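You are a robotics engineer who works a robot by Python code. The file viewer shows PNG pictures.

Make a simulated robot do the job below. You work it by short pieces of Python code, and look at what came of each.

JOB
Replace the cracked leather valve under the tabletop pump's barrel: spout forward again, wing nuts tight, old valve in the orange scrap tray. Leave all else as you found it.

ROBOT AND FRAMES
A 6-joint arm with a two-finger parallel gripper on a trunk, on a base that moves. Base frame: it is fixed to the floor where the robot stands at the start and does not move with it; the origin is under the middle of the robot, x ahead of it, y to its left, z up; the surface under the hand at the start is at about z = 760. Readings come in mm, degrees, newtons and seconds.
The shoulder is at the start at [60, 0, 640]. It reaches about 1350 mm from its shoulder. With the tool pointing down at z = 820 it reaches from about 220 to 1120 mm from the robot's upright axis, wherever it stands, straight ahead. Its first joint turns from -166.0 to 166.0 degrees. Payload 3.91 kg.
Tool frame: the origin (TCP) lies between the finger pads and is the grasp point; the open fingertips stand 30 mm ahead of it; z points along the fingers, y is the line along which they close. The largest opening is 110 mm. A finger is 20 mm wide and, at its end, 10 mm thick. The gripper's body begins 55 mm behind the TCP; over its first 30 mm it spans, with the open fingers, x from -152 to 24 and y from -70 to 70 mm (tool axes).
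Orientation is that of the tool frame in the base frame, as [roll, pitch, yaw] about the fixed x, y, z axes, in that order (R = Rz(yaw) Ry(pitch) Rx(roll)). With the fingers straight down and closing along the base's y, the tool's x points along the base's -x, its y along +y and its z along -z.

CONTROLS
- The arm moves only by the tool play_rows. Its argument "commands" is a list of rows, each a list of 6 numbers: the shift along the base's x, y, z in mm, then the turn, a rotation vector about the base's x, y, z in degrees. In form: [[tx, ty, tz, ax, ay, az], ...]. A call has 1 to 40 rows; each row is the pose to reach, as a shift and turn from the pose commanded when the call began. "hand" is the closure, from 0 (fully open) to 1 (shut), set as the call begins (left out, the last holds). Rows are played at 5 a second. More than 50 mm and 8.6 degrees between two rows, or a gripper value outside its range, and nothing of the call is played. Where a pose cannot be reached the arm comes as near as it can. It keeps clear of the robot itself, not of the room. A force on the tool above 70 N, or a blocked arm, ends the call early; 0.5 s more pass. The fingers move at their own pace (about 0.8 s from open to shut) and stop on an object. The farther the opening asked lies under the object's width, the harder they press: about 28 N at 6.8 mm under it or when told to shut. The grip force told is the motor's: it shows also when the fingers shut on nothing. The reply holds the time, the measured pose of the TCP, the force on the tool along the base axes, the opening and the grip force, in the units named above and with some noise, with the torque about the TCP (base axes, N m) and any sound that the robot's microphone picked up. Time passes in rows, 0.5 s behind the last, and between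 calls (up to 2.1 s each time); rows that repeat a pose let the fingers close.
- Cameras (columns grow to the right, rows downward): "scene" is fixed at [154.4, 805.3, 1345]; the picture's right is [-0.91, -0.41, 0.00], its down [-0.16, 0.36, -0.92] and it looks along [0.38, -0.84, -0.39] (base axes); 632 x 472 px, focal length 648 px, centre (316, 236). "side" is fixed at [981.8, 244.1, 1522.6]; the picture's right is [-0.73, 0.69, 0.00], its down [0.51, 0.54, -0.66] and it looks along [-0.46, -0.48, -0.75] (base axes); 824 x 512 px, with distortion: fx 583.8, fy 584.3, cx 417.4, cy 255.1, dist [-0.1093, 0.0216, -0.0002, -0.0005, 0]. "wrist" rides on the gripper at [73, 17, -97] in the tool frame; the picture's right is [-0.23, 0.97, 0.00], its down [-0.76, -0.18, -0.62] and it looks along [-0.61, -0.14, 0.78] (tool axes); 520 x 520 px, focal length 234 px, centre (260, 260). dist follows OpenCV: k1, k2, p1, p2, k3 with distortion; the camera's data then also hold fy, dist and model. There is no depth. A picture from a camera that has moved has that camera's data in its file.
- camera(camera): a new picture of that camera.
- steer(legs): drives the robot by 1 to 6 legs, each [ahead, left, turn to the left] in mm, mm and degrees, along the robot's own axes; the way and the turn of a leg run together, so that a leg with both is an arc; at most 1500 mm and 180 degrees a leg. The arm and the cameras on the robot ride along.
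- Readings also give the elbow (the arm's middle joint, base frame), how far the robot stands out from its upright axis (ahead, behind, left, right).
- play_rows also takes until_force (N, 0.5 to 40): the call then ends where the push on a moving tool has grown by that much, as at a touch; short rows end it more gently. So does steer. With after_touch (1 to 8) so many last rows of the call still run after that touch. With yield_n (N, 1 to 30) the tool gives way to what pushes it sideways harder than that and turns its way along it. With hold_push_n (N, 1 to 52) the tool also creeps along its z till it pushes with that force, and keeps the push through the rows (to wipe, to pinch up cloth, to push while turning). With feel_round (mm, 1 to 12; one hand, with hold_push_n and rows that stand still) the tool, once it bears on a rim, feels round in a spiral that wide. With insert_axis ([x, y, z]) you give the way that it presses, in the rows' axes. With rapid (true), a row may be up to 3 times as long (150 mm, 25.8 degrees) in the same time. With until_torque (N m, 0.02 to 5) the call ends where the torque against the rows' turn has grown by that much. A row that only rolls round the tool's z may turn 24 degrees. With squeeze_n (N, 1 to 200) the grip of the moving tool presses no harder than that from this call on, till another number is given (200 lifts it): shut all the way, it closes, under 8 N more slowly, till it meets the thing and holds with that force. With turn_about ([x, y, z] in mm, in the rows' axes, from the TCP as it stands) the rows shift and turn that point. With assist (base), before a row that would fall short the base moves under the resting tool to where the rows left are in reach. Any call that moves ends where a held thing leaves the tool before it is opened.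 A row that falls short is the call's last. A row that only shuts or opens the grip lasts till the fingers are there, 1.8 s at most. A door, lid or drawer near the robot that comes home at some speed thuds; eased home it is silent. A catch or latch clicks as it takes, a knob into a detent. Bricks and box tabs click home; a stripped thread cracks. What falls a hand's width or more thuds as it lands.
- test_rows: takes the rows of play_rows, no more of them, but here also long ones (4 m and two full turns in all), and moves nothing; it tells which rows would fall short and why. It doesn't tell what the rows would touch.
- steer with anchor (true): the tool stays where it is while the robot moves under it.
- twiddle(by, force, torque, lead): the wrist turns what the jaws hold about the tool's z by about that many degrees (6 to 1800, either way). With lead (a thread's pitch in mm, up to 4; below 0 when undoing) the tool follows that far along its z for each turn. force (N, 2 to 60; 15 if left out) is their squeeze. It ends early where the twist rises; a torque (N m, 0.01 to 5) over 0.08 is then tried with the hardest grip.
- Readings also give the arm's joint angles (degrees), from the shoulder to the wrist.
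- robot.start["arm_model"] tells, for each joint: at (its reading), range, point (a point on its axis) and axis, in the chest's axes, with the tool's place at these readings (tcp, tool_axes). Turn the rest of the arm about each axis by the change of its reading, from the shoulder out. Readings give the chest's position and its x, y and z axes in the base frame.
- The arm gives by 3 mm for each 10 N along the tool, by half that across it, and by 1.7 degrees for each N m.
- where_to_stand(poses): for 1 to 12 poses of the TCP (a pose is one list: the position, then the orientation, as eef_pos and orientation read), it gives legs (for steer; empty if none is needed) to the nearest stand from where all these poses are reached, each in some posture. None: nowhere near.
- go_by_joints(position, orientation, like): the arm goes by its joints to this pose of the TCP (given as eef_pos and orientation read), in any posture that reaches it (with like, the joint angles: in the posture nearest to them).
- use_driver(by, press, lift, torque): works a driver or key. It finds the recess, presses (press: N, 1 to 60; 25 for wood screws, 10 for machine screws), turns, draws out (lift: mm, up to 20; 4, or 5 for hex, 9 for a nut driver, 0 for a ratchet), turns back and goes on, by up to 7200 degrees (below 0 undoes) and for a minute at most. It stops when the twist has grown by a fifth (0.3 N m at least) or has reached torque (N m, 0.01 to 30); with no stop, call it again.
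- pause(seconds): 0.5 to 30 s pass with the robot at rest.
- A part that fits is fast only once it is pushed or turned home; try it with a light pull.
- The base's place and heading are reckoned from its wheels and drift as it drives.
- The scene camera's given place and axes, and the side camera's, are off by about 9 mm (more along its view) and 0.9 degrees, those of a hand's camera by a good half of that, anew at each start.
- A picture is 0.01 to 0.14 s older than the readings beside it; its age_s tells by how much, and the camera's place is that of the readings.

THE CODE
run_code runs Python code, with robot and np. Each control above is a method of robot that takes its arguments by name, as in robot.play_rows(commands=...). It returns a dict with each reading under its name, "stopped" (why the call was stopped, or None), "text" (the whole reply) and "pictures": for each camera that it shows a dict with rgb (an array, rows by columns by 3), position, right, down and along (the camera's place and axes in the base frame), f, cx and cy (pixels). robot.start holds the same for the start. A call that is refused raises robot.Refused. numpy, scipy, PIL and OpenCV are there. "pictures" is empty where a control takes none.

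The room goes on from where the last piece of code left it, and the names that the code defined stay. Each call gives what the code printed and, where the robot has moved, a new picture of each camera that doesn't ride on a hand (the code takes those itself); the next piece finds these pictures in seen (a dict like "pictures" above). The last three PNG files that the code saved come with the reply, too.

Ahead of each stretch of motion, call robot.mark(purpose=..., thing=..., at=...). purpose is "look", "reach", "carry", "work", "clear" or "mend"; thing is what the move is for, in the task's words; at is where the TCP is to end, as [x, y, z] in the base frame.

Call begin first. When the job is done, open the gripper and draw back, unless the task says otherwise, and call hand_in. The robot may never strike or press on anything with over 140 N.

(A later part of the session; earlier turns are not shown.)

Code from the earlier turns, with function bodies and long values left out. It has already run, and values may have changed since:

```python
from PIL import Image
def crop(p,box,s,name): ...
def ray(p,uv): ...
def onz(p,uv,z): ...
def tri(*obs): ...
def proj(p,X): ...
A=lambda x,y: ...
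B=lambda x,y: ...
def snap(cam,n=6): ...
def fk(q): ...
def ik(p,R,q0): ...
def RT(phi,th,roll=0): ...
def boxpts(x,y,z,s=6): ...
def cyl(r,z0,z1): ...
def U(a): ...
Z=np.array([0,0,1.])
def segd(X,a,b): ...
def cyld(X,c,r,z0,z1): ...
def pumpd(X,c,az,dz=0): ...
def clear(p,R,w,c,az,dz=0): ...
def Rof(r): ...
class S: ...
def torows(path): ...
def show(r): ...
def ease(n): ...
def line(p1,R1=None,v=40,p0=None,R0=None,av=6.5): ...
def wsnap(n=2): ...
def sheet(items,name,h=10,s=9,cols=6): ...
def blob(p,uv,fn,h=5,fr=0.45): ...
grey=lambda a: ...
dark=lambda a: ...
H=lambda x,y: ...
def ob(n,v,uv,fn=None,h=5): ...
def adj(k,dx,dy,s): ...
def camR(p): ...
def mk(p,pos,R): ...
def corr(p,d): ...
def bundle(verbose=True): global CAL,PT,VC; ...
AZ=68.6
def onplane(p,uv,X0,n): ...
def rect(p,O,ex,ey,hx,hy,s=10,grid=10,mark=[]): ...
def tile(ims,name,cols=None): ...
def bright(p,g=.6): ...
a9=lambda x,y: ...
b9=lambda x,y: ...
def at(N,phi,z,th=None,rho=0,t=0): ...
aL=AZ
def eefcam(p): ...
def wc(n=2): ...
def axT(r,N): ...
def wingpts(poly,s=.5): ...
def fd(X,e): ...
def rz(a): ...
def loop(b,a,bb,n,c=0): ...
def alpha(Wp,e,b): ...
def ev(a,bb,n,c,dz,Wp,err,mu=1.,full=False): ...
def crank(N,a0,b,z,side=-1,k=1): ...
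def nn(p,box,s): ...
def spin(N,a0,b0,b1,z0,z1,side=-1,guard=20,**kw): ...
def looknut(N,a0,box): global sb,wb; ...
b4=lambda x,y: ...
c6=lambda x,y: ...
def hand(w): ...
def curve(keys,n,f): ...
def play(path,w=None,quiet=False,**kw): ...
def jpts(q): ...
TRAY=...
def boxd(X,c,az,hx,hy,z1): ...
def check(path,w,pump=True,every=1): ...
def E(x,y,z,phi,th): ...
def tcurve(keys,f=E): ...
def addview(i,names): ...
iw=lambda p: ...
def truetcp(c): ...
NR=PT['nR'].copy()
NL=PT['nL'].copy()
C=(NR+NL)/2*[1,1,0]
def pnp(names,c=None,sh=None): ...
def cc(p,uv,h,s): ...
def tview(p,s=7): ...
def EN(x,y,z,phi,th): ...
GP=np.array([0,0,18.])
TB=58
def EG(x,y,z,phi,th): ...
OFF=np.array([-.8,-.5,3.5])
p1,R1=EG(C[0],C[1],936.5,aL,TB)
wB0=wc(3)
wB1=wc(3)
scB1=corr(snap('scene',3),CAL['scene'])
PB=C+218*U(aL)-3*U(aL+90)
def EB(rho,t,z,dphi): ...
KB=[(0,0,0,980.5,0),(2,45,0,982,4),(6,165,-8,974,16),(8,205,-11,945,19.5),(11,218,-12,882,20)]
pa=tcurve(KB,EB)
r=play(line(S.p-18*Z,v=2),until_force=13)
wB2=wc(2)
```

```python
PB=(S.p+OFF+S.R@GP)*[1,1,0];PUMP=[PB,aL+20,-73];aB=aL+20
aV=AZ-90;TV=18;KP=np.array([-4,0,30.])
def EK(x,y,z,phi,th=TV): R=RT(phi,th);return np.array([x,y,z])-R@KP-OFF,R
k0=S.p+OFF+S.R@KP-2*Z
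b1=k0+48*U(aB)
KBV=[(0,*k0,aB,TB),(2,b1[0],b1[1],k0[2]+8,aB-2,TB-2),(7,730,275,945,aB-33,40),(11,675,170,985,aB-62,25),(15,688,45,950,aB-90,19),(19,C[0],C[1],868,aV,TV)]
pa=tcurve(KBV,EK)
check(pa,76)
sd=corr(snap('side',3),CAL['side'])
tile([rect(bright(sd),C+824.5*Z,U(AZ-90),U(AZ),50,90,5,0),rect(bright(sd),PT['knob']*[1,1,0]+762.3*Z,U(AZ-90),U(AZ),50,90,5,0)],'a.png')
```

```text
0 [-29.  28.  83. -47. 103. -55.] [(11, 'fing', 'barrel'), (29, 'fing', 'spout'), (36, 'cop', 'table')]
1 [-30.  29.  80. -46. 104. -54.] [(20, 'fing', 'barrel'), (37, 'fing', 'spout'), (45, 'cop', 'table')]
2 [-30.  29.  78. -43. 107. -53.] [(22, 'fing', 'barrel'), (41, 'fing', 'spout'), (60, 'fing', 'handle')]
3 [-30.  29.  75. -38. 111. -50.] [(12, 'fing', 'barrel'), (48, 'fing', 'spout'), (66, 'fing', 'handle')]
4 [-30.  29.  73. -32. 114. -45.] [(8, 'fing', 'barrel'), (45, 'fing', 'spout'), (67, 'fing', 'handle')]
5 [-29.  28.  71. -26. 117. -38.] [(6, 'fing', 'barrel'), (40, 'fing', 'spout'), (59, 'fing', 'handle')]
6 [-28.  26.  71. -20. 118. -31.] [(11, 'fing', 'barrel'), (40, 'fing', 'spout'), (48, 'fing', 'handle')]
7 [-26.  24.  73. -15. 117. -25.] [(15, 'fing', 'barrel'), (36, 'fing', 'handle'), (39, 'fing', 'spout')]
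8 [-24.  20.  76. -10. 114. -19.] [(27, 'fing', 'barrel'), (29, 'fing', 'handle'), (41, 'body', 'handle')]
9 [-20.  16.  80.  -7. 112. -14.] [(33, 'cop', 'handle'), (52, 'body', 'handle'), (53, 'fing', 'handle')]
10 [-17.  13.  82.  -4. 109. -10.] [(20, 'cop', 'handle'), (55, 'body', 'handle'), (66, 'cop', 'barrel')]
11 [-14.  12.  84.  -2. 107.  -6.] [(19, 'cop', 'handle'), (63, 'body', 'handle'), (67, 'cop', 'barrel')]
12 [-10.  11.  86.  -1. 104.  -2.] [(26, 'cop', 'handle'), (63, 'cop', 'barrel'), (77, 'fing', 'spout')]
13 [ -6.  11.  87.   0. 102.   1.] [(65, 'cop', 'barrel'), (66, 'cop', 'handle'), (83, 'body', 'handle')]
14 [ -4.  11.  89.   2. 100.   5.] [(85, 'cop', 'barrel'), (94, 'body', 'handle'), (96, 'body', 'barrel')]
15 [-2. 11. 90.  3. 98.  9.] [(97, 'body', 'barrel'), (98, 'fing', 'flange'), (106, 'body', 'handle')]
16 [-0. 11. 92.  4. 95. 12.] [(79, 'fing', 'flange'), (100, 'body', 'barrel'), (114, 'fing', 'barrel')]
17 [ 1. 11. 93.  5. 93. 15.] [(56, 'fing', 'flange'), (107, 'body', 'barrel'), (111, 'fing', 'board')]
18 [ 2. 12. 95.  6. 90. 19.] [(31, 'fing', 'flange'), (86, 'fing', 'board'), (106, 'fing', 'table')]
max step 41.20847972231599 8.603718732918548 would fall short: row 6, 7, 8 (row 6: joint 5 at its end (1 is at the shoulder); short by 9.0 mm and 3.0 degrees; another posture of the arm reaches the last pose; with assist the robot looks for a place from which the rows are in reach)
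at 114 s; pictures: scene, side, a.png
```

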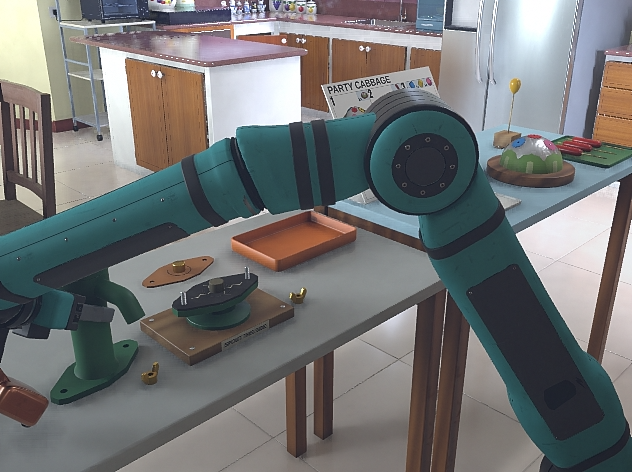

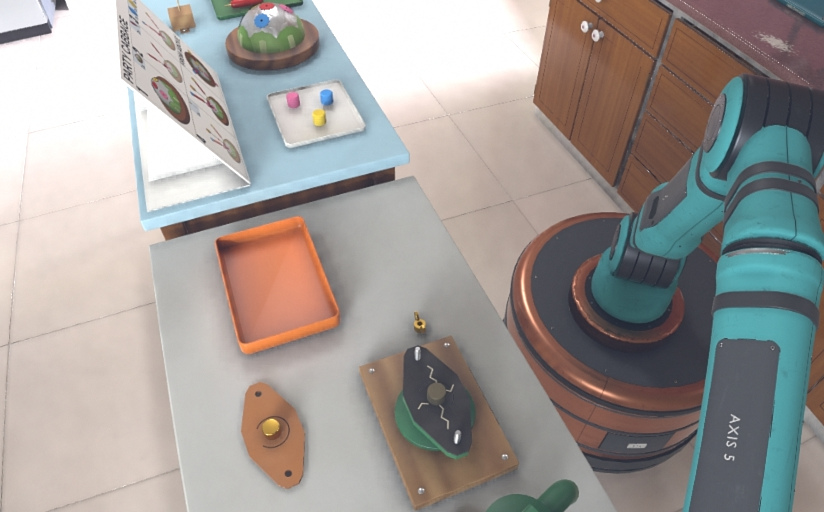

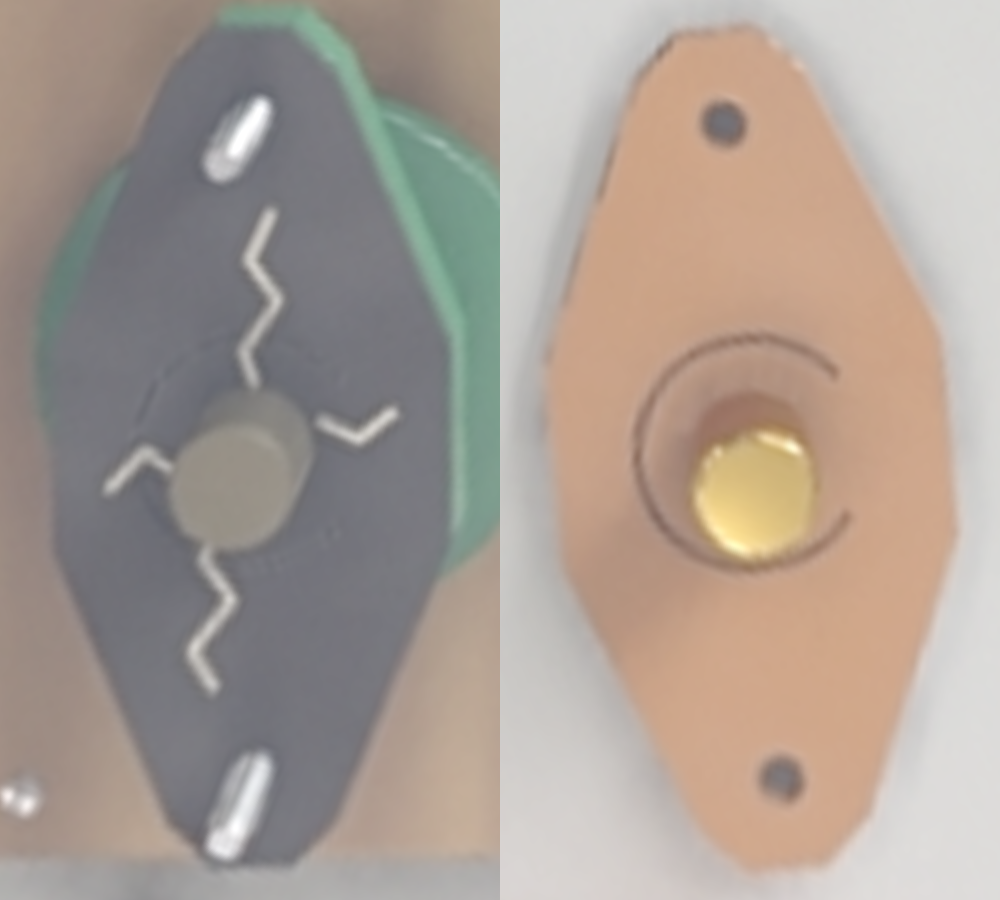

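```python
b1=k0+62*U(aB)
KBV=[(0,*k0,aB,TB),(2,b1[0],b1[1],k0[2]+4,aB-1,TB-7),(7,705,275,935,aB-25,25),(11,655,165,985,aB-55,15),(15,680,40,950,aB-86,16),(19,C[0],C[1],868,aV,TV)]
pa=tcurve(KBV,EK)
check(pa,76)
```

```text
0 [-30.  28.  82. -45. 102. -55.] [(15, 'fing', 'barrel'), (34, 'fing', 'spout'), (42, 'cop', 'table')]
1 [-30.  28.  80. -42. 102. -55.] [(29, 'fing', 'barrel'), (47, 'fing', 'spout'), (56, 'cop', 'table')]
2 [-30.  27.  79. -37. 102. -54.] [(30, 'fing', 'barrel'), (49, 'fing', 'spout'), (65, 'body', 'barrel')]
3 [-30.  26.  79. -31. 102. -51.] [(20, 'fing', 'barrel'), (51, 'fing', 'spout'), (62, 'body', 'barrel')]
4 [-29.  23.  79. -25. 102. -47.] [(12, 'fing', 'barrel'), (43, 'fing', 'spout'), (59, 'body', 'barrel')]
5 [-28.  20.  80. -19. 102. -42.] [(17, 'fing', 'barrel'), (34, 'fing', 'spout'), (62, 'body', 'handle')]
6 [-28.  18.  81. -15. 101. -36.] [(27, 'fing', 'barrel'), (37, 'fing', 'spout'), (56, 'body', 'handle')]
7 [-26.  16.  82. -11. 101. -31.] [(35, 'fing', 'barrel'), (37, 'fing', 'spout'), (53, 'fing', 'handle')]
8 [-24.  12.  85.  -8. 100. -26.] [(41, 'fing', 'spout'), (43, 'fing', 'barrel'), (53, 'body', 'handle')]
9 [-20.   9.  87.  -6.  99. -21.] [(50, 'cop', 'handle'), (65, 'fing', 'spout'), (68, 'fing', 'barrel')]
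10 [-17.   7.  88.  -4.  99. -17.] [(39, 'cop', 'handle'), (84, 'body', 'handle'), (87, 'cop', 'barrel')]
11 [-14.   7.  89.  -3.  99. -12.] [(39, 'cop', 'handle'), (84, 'cop', 'barrel'), (91, 'body', 'handle')]
12 [-10.   7.  90.  -2.  98.  -8.] [(34, 'cop', 'handle'), (75, 'cop', 'barrel'), (92, 'fing', 'spout')]
13 [-6.  8. 90. -1. 98. -4.] [(64, 'cop', 'handle'), (71, 'cop', 'barrel'), (100, 'fing', 'spout')]
14 [-4.  9. 91.  0. 97.  1.] [(84, 'cop', 'barrel'), (98, 'cop', 'handle'), (104, 'body', 'handle')]
15 [-2.  9. 91.  2. 96.  6.] [(99, 'fing', 'flange'), (102, 'body', 'barrel'), (103, 'cop', 'barrel')]
16 [-0. 10. 92.  3. 94. 10.] [(79, 'fing', 'flange'), (103, 'body', 'barrel'), (118, 'fing', 'barrel')]
17 [ 1. 11. 94.  4. 92. 14.] [(57, 'fing', 'flange'), (107, 'body', 'barrel'), (112, 'fing', 'board')]
18 [ 2. 12. 95.  6. 90. 19.] [(31, 'fing', 'flange'), (86, 'fing', 'board'), (106, 'fing', 'table')]
max step 41.7197938670279 8.34263911679868 every row is in reach
at 114 s; pictures: scene, side
```

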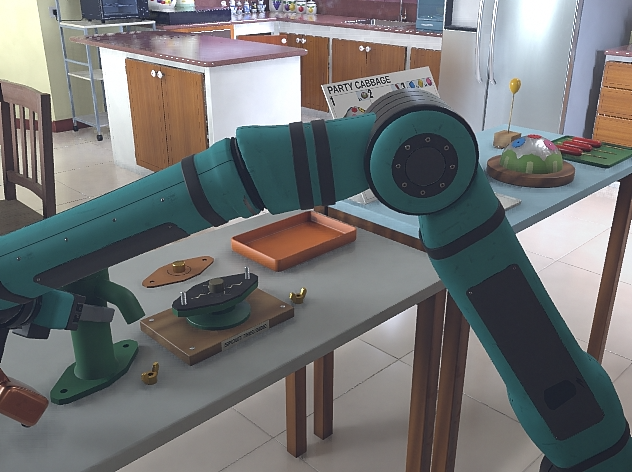

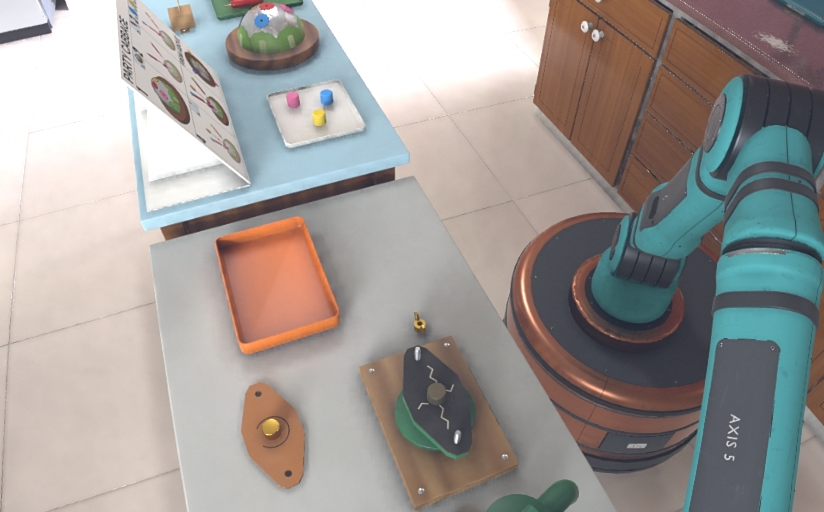

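```python
b1=k0+74*U(aB)
KBV=[(0,*k0,aB,TB),(2,b1[0],b1[1],k0[2]+4,aB-1,TB-7),(7,703,288,935,aB-25,25),(11,655,168,985,aB-55,15),(15,680,40,950,aB-86,16),(19,C[0],C[1],868,aV,TV)]
pa=tcurve(KBV,EK)
r=play([(S.p-2*Z,S.R)])
putB=(S.p.copy(),S.R.copy(),r);wB3=wc(2)
robot.mark(purpose='clear',thing="pump's barrel",at=list(map(float,pa[1][0])))
r=play([(S.p,S.R)],w=76)
wB4=wc(3);scB4=corr(snap('scene',2),CAL['scene'])
robot.mark(purpose='reach',thing='old valve',at=list(map(float,EK(C[0],C[1],829,aV)[0])))
r=play(pa)
wb=wc(3);c2,off=pnp(['s2','s3','nL','nR'],sh='c.png');crop(wb,(0,0,520,520),2,'a.png')
Image.fromarray(np.hstack([wB3['rgb'],wB4['rgb']])).save('b.png')
```

```text
t 114.6 stop None p [791.3, 215.8, 879.8] o [-179.9, -58.0, -91.5] F [0.2, 1.4, -8.1] T [0.38, 0.32, -0.16] w 55.9 g 28.1
    joint angles: [-27.9, 26.0, 0.0, 85.6, -48.8, 100.9, -55.4]
    joints allow a turn about the tool's z of: [220.0, -110.0]
    off [-0.7  1.6  5.5] [-0.  -0.1 -0. ] edge [790.7 193.6 853.4]
t 116.5 stop None p [790.8, 216.5, 880.0] o [-179.8, -58.0, -91.5] F [-0.7, -0.3, -0.2] T [0.01, 0.0, 0.0] w 75.8 g 0.1
    mean force: [-0.02, -0.25, -4.39]
    joint angles: [-28.0, 26.0, 0.0, 85.6, -48.8, 100.9, -55.4]
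    joints allow a turn about the tool's z of: [220.0, -110.0]
    off [-1.2  2.3  5.7] [-0.  -0.1  0.1] edge [790.7 193.6 853.4]
t 121.6 stop None p [705.0, -2.7, 899.6] o [-179.9, -18.1, 158.7] F [-0.3, 0.1, 0.7] T [0.02, 0.01, 0.0] w 75.8 g 0.1
    joint angles: [2.0, 11.5, 0.0, 95.4, 5.8, 90.0, 18.4]
    joints allow a turn about the tool's z of: [150.0, -190.0]
    off [-1.  -1.1  5.3] [-0.1  0.1  0.1] edge [705.4  -2.2 866.1]
   pnp ['s2', 's3'] cost 0.2 true-cmd [-1.   0.3  5. ]
at 122 s; pictures: scene, side, c.png, a.png, b.png
```

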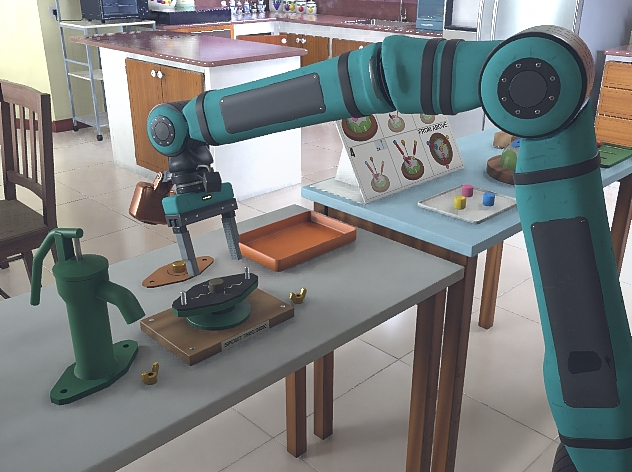

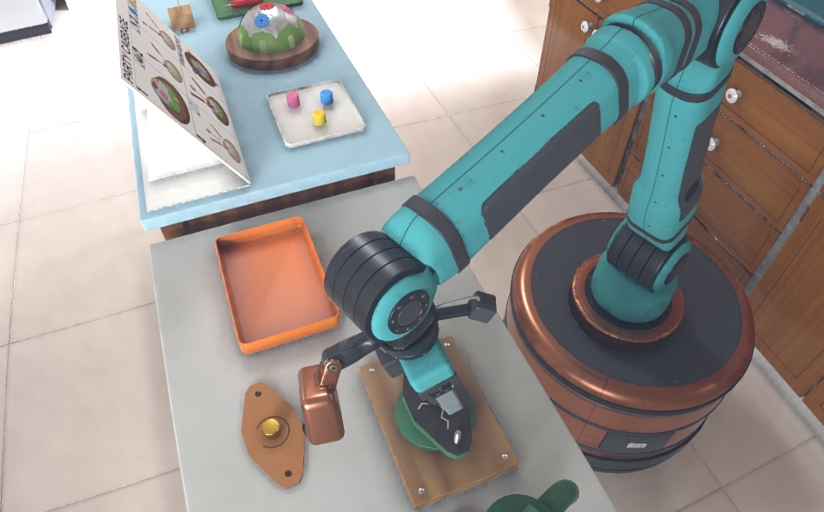

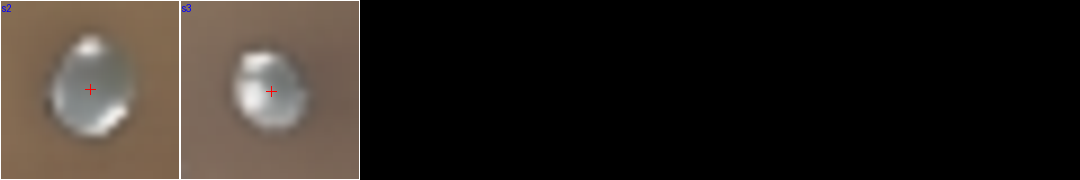

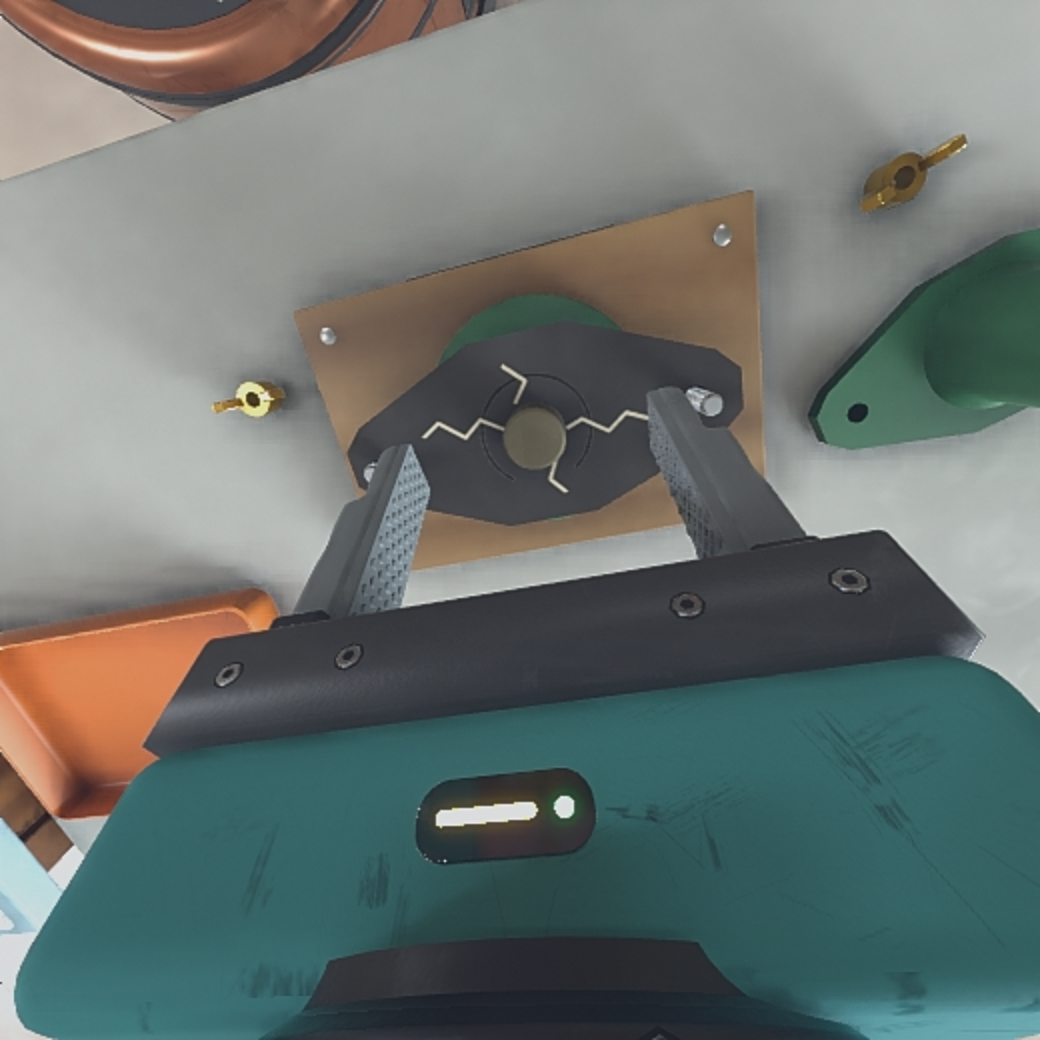

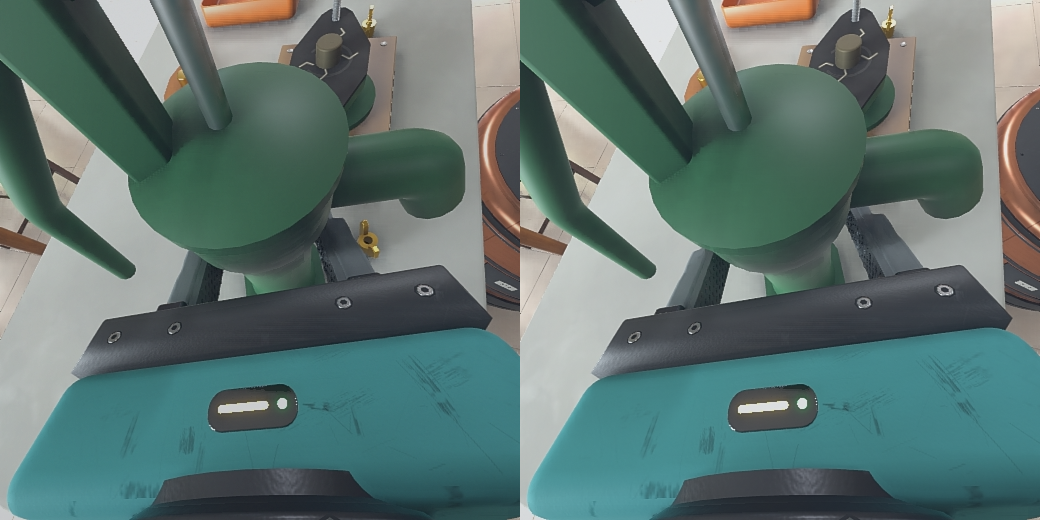

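```python
wV0=c2;print(onz(c2,H(534,438),841))
NLt=onz(c2,H(904,177),772);NRt=onz(c2,H(253,400),772);print(NLt,NRt)
OFF=np.array([-1.,0,5.1])
p1,R1=EK(C[0],C[1],829.5,aV)
r=play(line(p1,R1,v=12),w=42)
wV1=wc(3);c2,off=pnp(['s2','s3'])
r=play([(S.p,S.R)],w=0)
wV2=wc(3);gV=(S.p.copy(),S.R.copy(),r)
assert 20<r['grip_width']<26
TC=TRAY.mean(0)
robot.mark(purpose='carry',thing='old valve',at=list(map(float,EK(TC[0],TC[1],770,aV)[0])))
r=play(line(S.p+34*Z,v=5),until_force=12)
wb=wc(3);crop(wV2,(100,100,420,320),3,'a.png');crop(wb,(100,100,420,320),3,'b.png')
```

```text
[699.4   0.  841. ]
[701.4 183.5 772. ] [ 609.  -126.7  772. ]
t 122.8 stop None p [705.5, -0.6, 856.7] o [-179.9, -18.2, 158.3] F [-0.1, -0.2, -0.4] T [0.0, -0.02, -0.01] w 41.8 g 0.1
    joint angles: [2.0, 12.5, 0.0, 98.5, 6.0, 86.0, 18.4]
    joints allow a turn about the tool's z of: [150.0, -190.0]
    off [-0.7  1.5  2.5] [-0.   0.2 -0.3] edge [705.4  -2.2 827.6]
   pnp ['s2', 's3'] cost 1.6 true-cmd [-1.6  1.   4.6]
t 123.4 stop None p [705.5, -1.1, 856.8] o [-179.9, -18.2, 158.3] F [1.0, 0.4, 0.7] T [-0.06, -0.02, -0.01] w 23.6 g 28.3
    mean force: [-0.21, -0.01, 0.15]
    joint angles: [2.0, 12.5, 0.0, 98.5, 5.9, 86.1, 18.4]
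    joints allow a turn about the tool's z of: [150.0, -190.0]
    off [-0.7  1.   2.6] [-0.   0.2 -0.3] edge [705.4  -2.2 827.6]
t 125.3 stop None p [706.6, -1.3, 892.8] o [-179.9, -18.1, 158.3] F [-0.2, -0.2, -1.9] T [-0.02, 0.01, 0.0] w 23.6 g 27.7
    joint angles: [2.0, 11.7, 0.0, 95.8, 6.0, 89.4, 18.7]
    joints allow a turn about the tool's z of: [150.0, -190.0]
    off [0.4 0.8 4.6] [-0.1  0.1 -0.3] edge [705.4  -2.2 861.6]
at 125 s; pictures: scene, side, a.png, b.png
```

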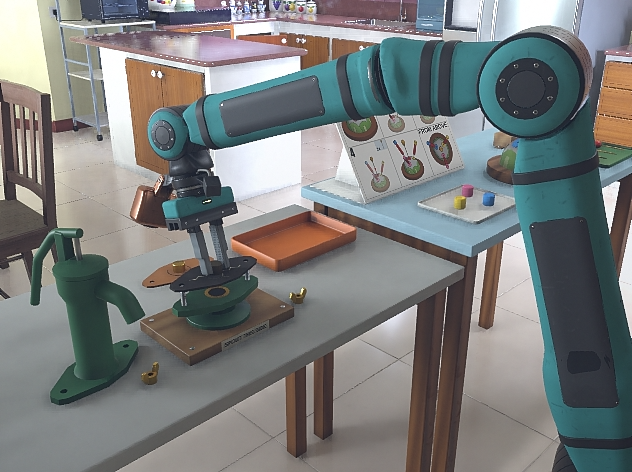

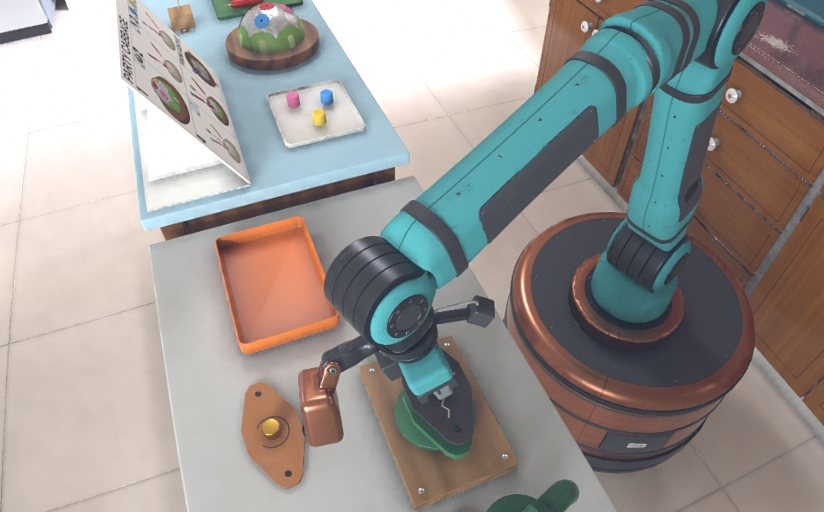

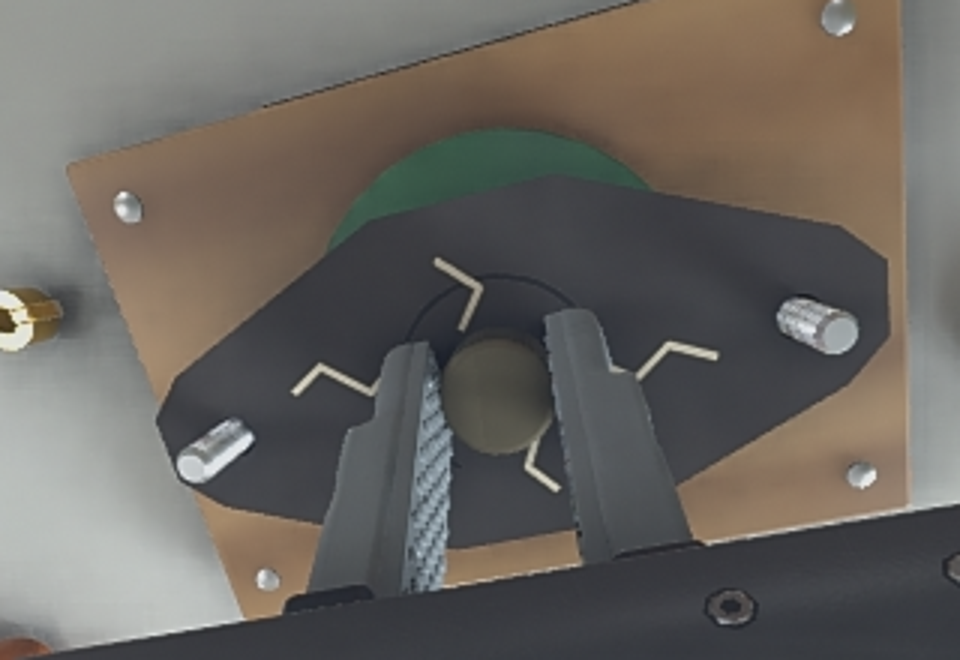

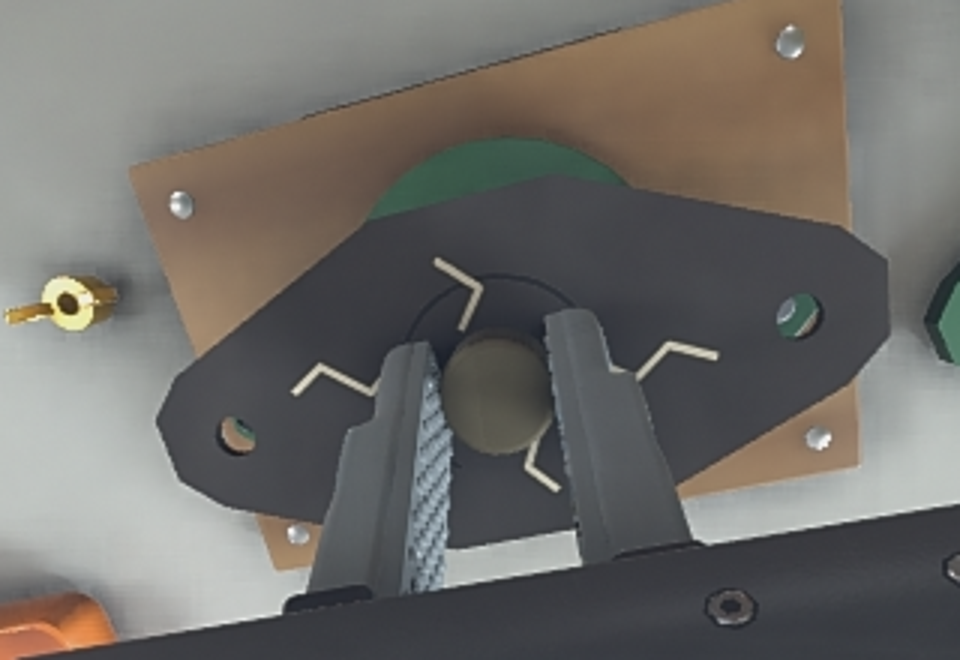

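```python
wV3=wb
k0=S.p+OFF+S.R@KP
pa=tcurve([(0,*k0,aV),(2,703,-55,866,aV),(7,721,-285,835,aV),(9,TC[0],TC[1]+8,805,aV),(11,TC[0],TC[1]+2,778,aV)],EK)
r=play(pa)
r=play(line(S.p-12*Z,v=2),until_force=4)
wb=wc(2);crop(wb,(0,0,520,520),2,'a.png')
```

```text
Traceback (most recent call last):
  File "code47", line 5, in <module>
    r=play(pa)
  File "code23", line 5, in play
    r=robot.play_rows(commands=torows(path),**kw)
Refused: row 5 steps farther than a row can; nothing moved
at 125 s; pictures: scene, side
```

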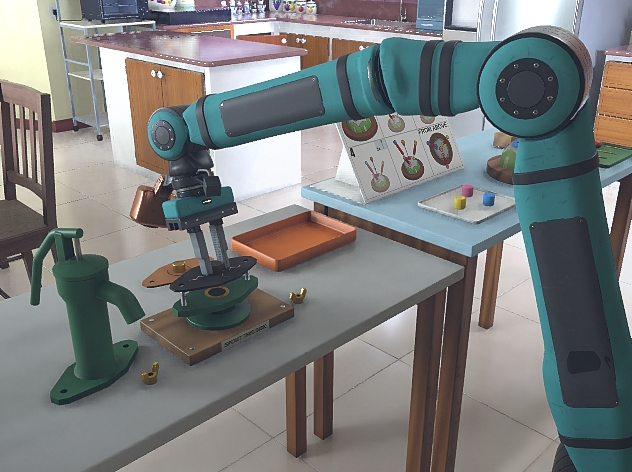

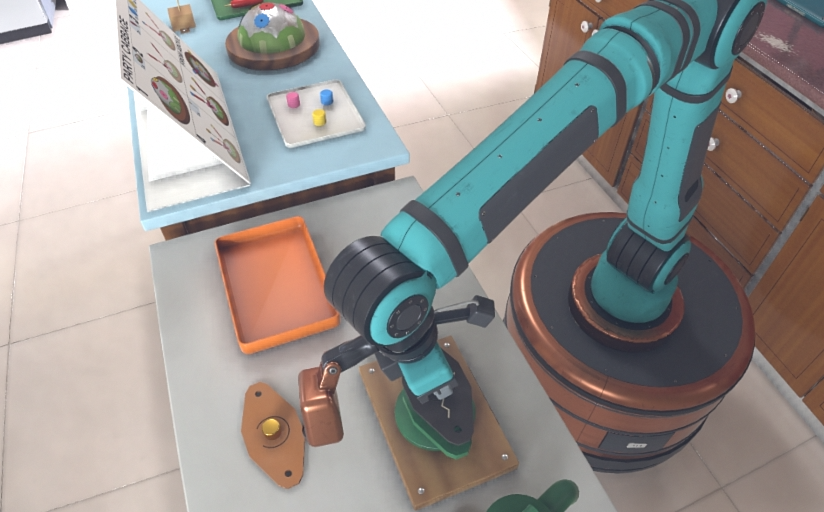

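```python
pa=tcurve([(0,*k0,aV),(2,703,-55,867,aV),(5,712,-175,862,aV),(8,721,-290,835,aV),(10,TC[0],TC[1]+8,806,aV),(12,TC[0],TC[1]+2,778,aV)],EK)
r=play(pa)
r=play(line(S.p-12*Z,v=2),until_force=4)
wb=wc(2);crop(wb,(0,0,520,520),2,'a.png')
```

```text
t 128.1 stop None p [730.3, -351.4, 808.6] o [-179.8, -18.0, 158.6] F [0.3, -0.2, -1.2] T [-0.03, 0.03, 0.0] w 23.6 g 28.5
    joint angles: [27.2, 24.5, 0.0, 86.5, -2.0, 86.7, -5.4]
    joints allow a turn about the tool's z of: [170.0, -160.0]
    off [-1.   0.6  5.9] [-0.2  0.1  0.1] edge [ 730.5 -352.1  776.1]
t 129.8 stop stopped in row 6: the force on the tool changed by as much as was asked; the commanded pose now lies on the row's line, as far along as the tool got p [731.1, -351.1, 800.3] o [-179.8, -18.2, 158.7] F [0.4, -0.2, -0.5] T [0.0, 0.0, -0.03] w 23.6 g 27.5
    joint angles: [27.2, 24.7, 0.0, 87.0, -1.9, 86.0, -5.4]
    joints allow a turn about the tool's z of: [170.0, -160.0]
    stopped in row 6: the force on the tool changed by as much as was asked; the commanded pose now lies on the row's line, as far along as the tool got
    off [-0.2  0.9  5.1] [-0.1  0.3  0.2] edge [ 730.5 -352.1  768.7]
at 130 s; pictures: scene, side, a.png
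```

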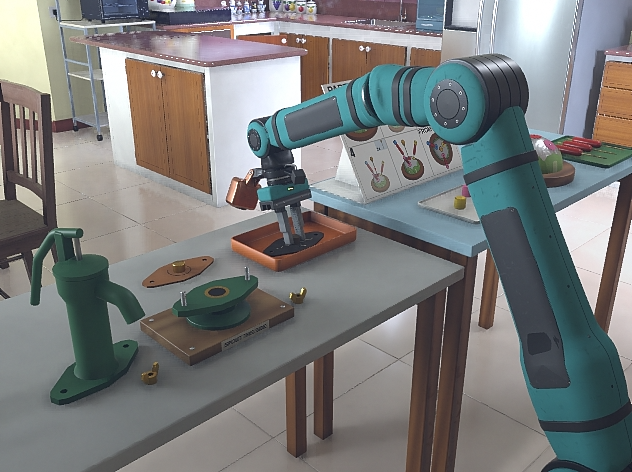

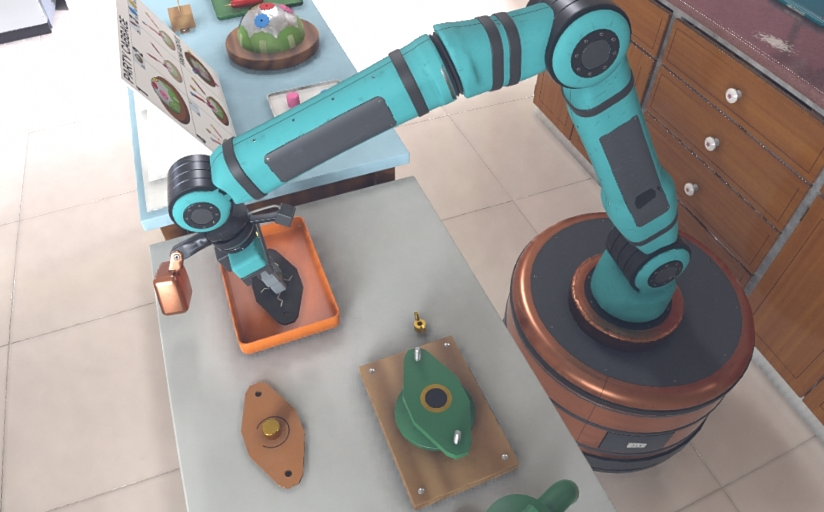

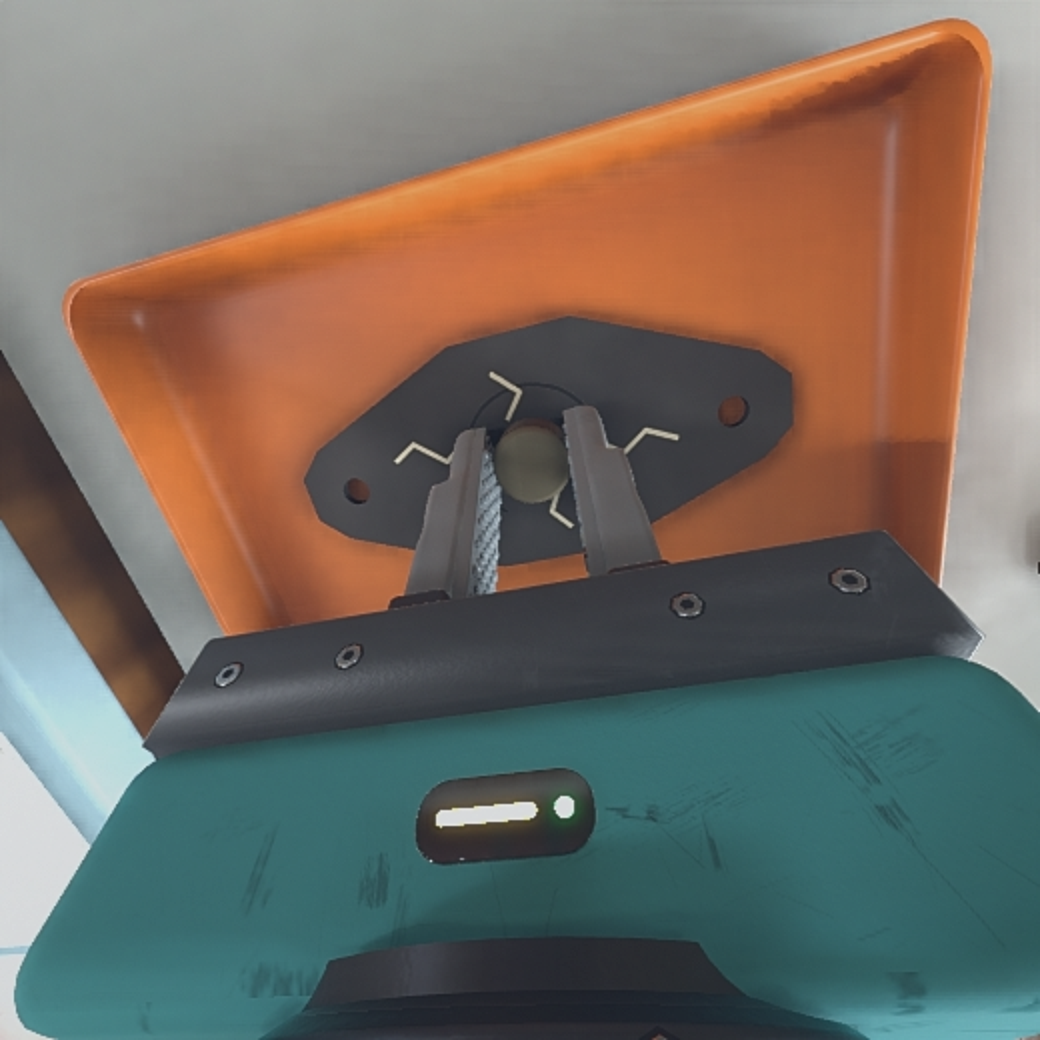

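```python
VN=(PT['h1']+PT['h2'])/2;d=PT['h1']-PT['h2'];aN=np.degrees(np.arctan2(d[1],d[0]))-90
k0=S.p+OFF+S.R@KP
pa=tcurve([(0,*k0,aV),(2,k0[0]+8,k0[1]+10,808,aV),(5,795,-255,822,aV+2),(8,866,-158,806,aN-.5),(9,VN[0],VN[1],795,aN)],EK)
check(pa,42,every=2)
robot.mark(purpose='clear',thing='old valve',at=list(map(float,pa[1][0])))
r=play([(S.p,S.R)],w=42)
robot.mark(purpose='reach',thing='new valve',at=list(map(float,EK(VN[0],VN[1],767.3,aN)[0])))
r=play(pa)
wb=wc(3);c2,off=pnp(['h1','h2','s1','s4'],sh='c.png');crop(wb,(0,0,520,520),2,'a.png')
```

```text
0 [27. 25. 85. -2. 88. -5.] [(0, 'fing', 'tray'), (32, 'fing', 'table'), (63, 'cop', 'tray')]
2 [25. 25. 83. -1. 91. -3.] [(21, 'fing', 'tray'), (53, 'fing', 'table'), (86, 'cop', 'tray')]
4 [19. 27. 79.  0. 92.  0.] [(28, 'fing', 'tray'), (60, 'fing', 'table'), (104, 'body', 'tray')]
6 [14. 30. 75.  1. 93.  4.] [(50, 'fing', 'tray'), (52, 'fing', 'table'), (99, 'body', 'tray')]
8 [10. 33. 72.  2. 93.  6.] [(33, 'fing', 'table'), (82, 'cop', 'table'), (105, 'fing', 'tray')]
max step 43.36461414018392 0.9869647501907882 every row is in reach
t 130.7 stop None p [731.0, -351.4, 800.2] o [-179.9, -18.2, 158.7] F [-0.2, -0.1, -0.1] T [0.01, -0.02, 0.0] w 41.9 g 0.0
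    mean force: [-0.02, -0.08, -0.14]
    joint angles: [27.2, 24.7, 0.0, 87.0, -1.9, 86.0, -5.4]
    joints allow a turn about the tool's z of: [170.0, -160.0]
    off [-0.3  0.6  5. ] [-0.   0.2  0.1] edge [ 730.5 -352.1  768.7]
t 132.9 stop None p [886.5, -137.3, 823.5] o [-179.6, -18.0, 163.4] F [-0.1, -0.9, -0.2] T [-0.03, 0.0, 0.0] w 41.9 g 0.0
    joint angles: [9.8, 32.1, 0.0, 72.5, 1.7, 93.0, 6.5]
    joints allow a turn about the tool's z of: [160.0, -170.0]
    off [-0.2  1.   3.8] [-0.4  0.1 -0.3] edge [ 886.  -138.3  793.1]
   pnp ['h1', 'h2'] cost 1.6 true-cmd [-0.6  1.9  5.1]
at 133 s; pictures: scene, side, c.png, a.png
```

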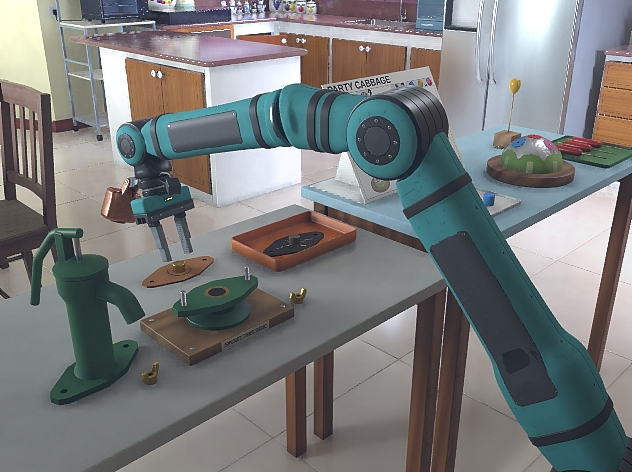

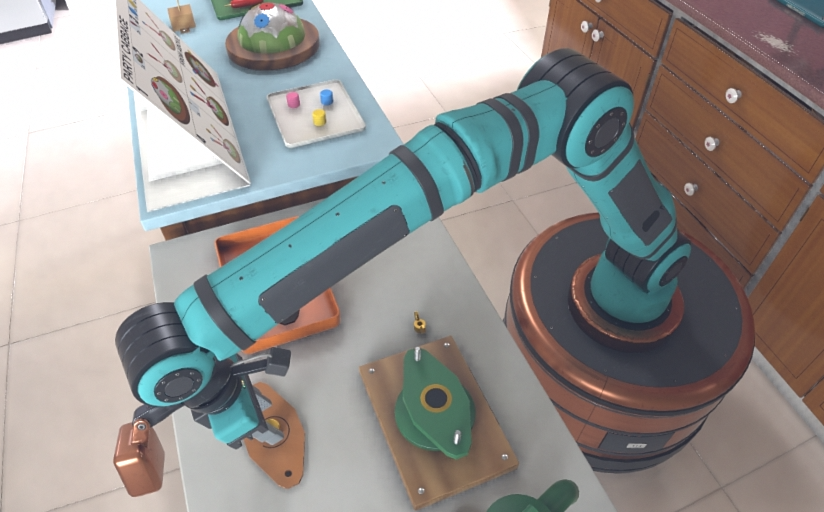

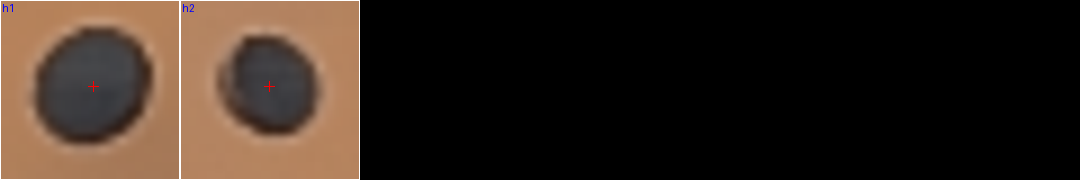

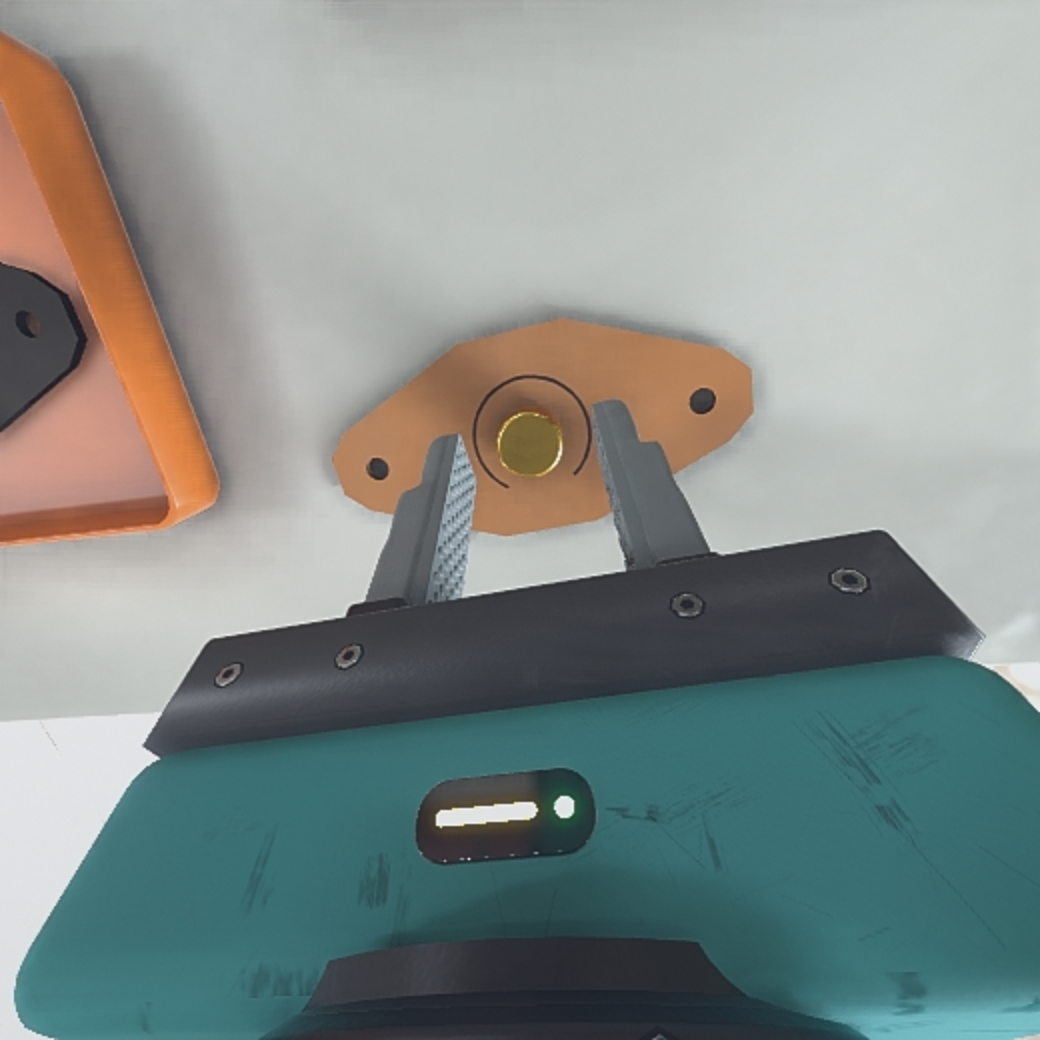

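```python
OFF=np.array([-.6,1.7,4.8])
r=play(line(*EK(VN[0],VN[1],767.3,aN),v=10))
r=play([(S.p,S.R)],w=0)
wN0=wc(3);assert 20<r['grip_width']<26
k0=S.p+OFF+S.R@KP
OFF=np.array([-1.2,1.0,4.6])
pa=tcurve([(0,*k0,aN),(2,k0[0]-6,k0[1]+5,805,aN),(5,820,-92,866,aN-2),(8,725,-20,872,aV+.6),(10,C[0],C[1],863.5,aV)],EK)
robot.mark(purpose='carry',thing='new valve',at=list(map(float,EK(C[0],C[1],829.5,aV)[0])))
r=play(pa)
wN1=wc(3);crop(wN1,(100,100,420,320),3,'a.png');crop(wV3,(100,100,420,320),3,'b.png')
SC=['s1','s2','s3','s4']
def holes(c,uvs):
    o=[]
    for uv in uvs:
        bg=np.median(c['rgb'][int(uv[1])-11:int(uv[1])-9,int(uv[0])-6:int(uv[0])+6].reshape(-1,3),0)
        o.append(blob(c,uv,lambda a:np.minimum(np.abs(a-bg).sum(-1),40),10))
    return o
it=[]
for c in (wV2,wV3,wN1):
    c2,off=pnp(SC,c);p,R=truetcp(c2);kz=(p+R@KP)[2]
    if c is wV2: hs=holes(wV3,[(179,245),(366.5,205.5)])
    else: hs=holes(c,[(179,245),(366.5,205.5)]);it+=[(c,uv,'') for uv in hs]
    X=[onz(c2,uv,kz-4.7) for uv in hs];print(np.round(hs,1).tolist(),'KP',p+R@KP,'R',X[0]-NR,'L',X[1]-NL)
sheet(it,'c.png',h=12)
```

```text
t 134.1 stop None p [884.8, -139.0, 796.5] o [-179.8, -18.0, 163.4] F [0.4, 0.3, 0.9] T [-0.01, -0.05, -0.03] w 41.9 g 0.0
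    joint angles: [10.0, 32.6, 0.0, 74.6, 1.8, 90.4, 6.3]
    joints allow a turn about the tool's z of: [160.0, -170.0]
    off [-1.5  1.   4.2] [-0.2  0.1 -0.3] edge [ 886.  -138.3  765.4]
t 135.4 stop None p [884.9, -138.8, 796.4] o [-179.7, -18.0, 163.5] F [0.7, -0.3, 0.3] T [0.0, 0.02, 0.03] w 23.8 g 27.5
    mean force: [0.05, -0.01, -0.07]
    joint angles: [10.0, 32.6, 0.0, 74.6, 1.8, 90.4, 6.2]
    joints allow a turn about the tool's z of: [160.0, -170.0]
    off [-1.4  1.2  4.1] [-0.3  0.1 -0.2] edge [ 886.  -138.3  765.4]
t 138.5 stop None p [705.7, -1.9, 893.2] o [-179.8, -17.9, 158.7] F [-0.3, -0.4, -1.5] T [-0.01, -0.01, 0.0] w 23.8 g 27.9
    joint angles: [2.1, 11.7, 0.0, 95.7, 5.7, 89.6, 18.4]
    joints allow a turn about the tool's z of: [150.0, -190.0]
    off [-0.7  1.2  4.5] [-0.2 -0.   0.2] edge [705.4  -2.2 861.6]
   pnp ['s1', 's2', 's3', 's4'] cost 2.4 true-cmd [-1.7  0.6  4.5]
[[178.6, 245.9], [366.8, 205.9]] KP [699.4   0.5 828.9] R [  0.5   0.3 -22.5] L [ -0.1   0.5 -22.6]
   pnp ['s1', 's2', 's3'] cost 1.1 true-cmd [-0.7  0.3  4.2]
[[178.6, 245.9], [366.8, 205.9]] KP [700.4   0.2 862.6] R [ 1.5  0.  11.3] L [ 0.8  0.2 11.1]
   pnp ['s1', 's2', 's3', 's4'] cost 3.8 true-cmd [-1.1  0.3  5.7]
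[[177.4, 243.9], [366.6, 207.3]] KP [700.2  -0.9 864.6] R [ 0.  -1.  13.2] L [ 1.  -1.2 13.1]
at 139 s; pictures: scene, side, a.png, b.png, c.png
```

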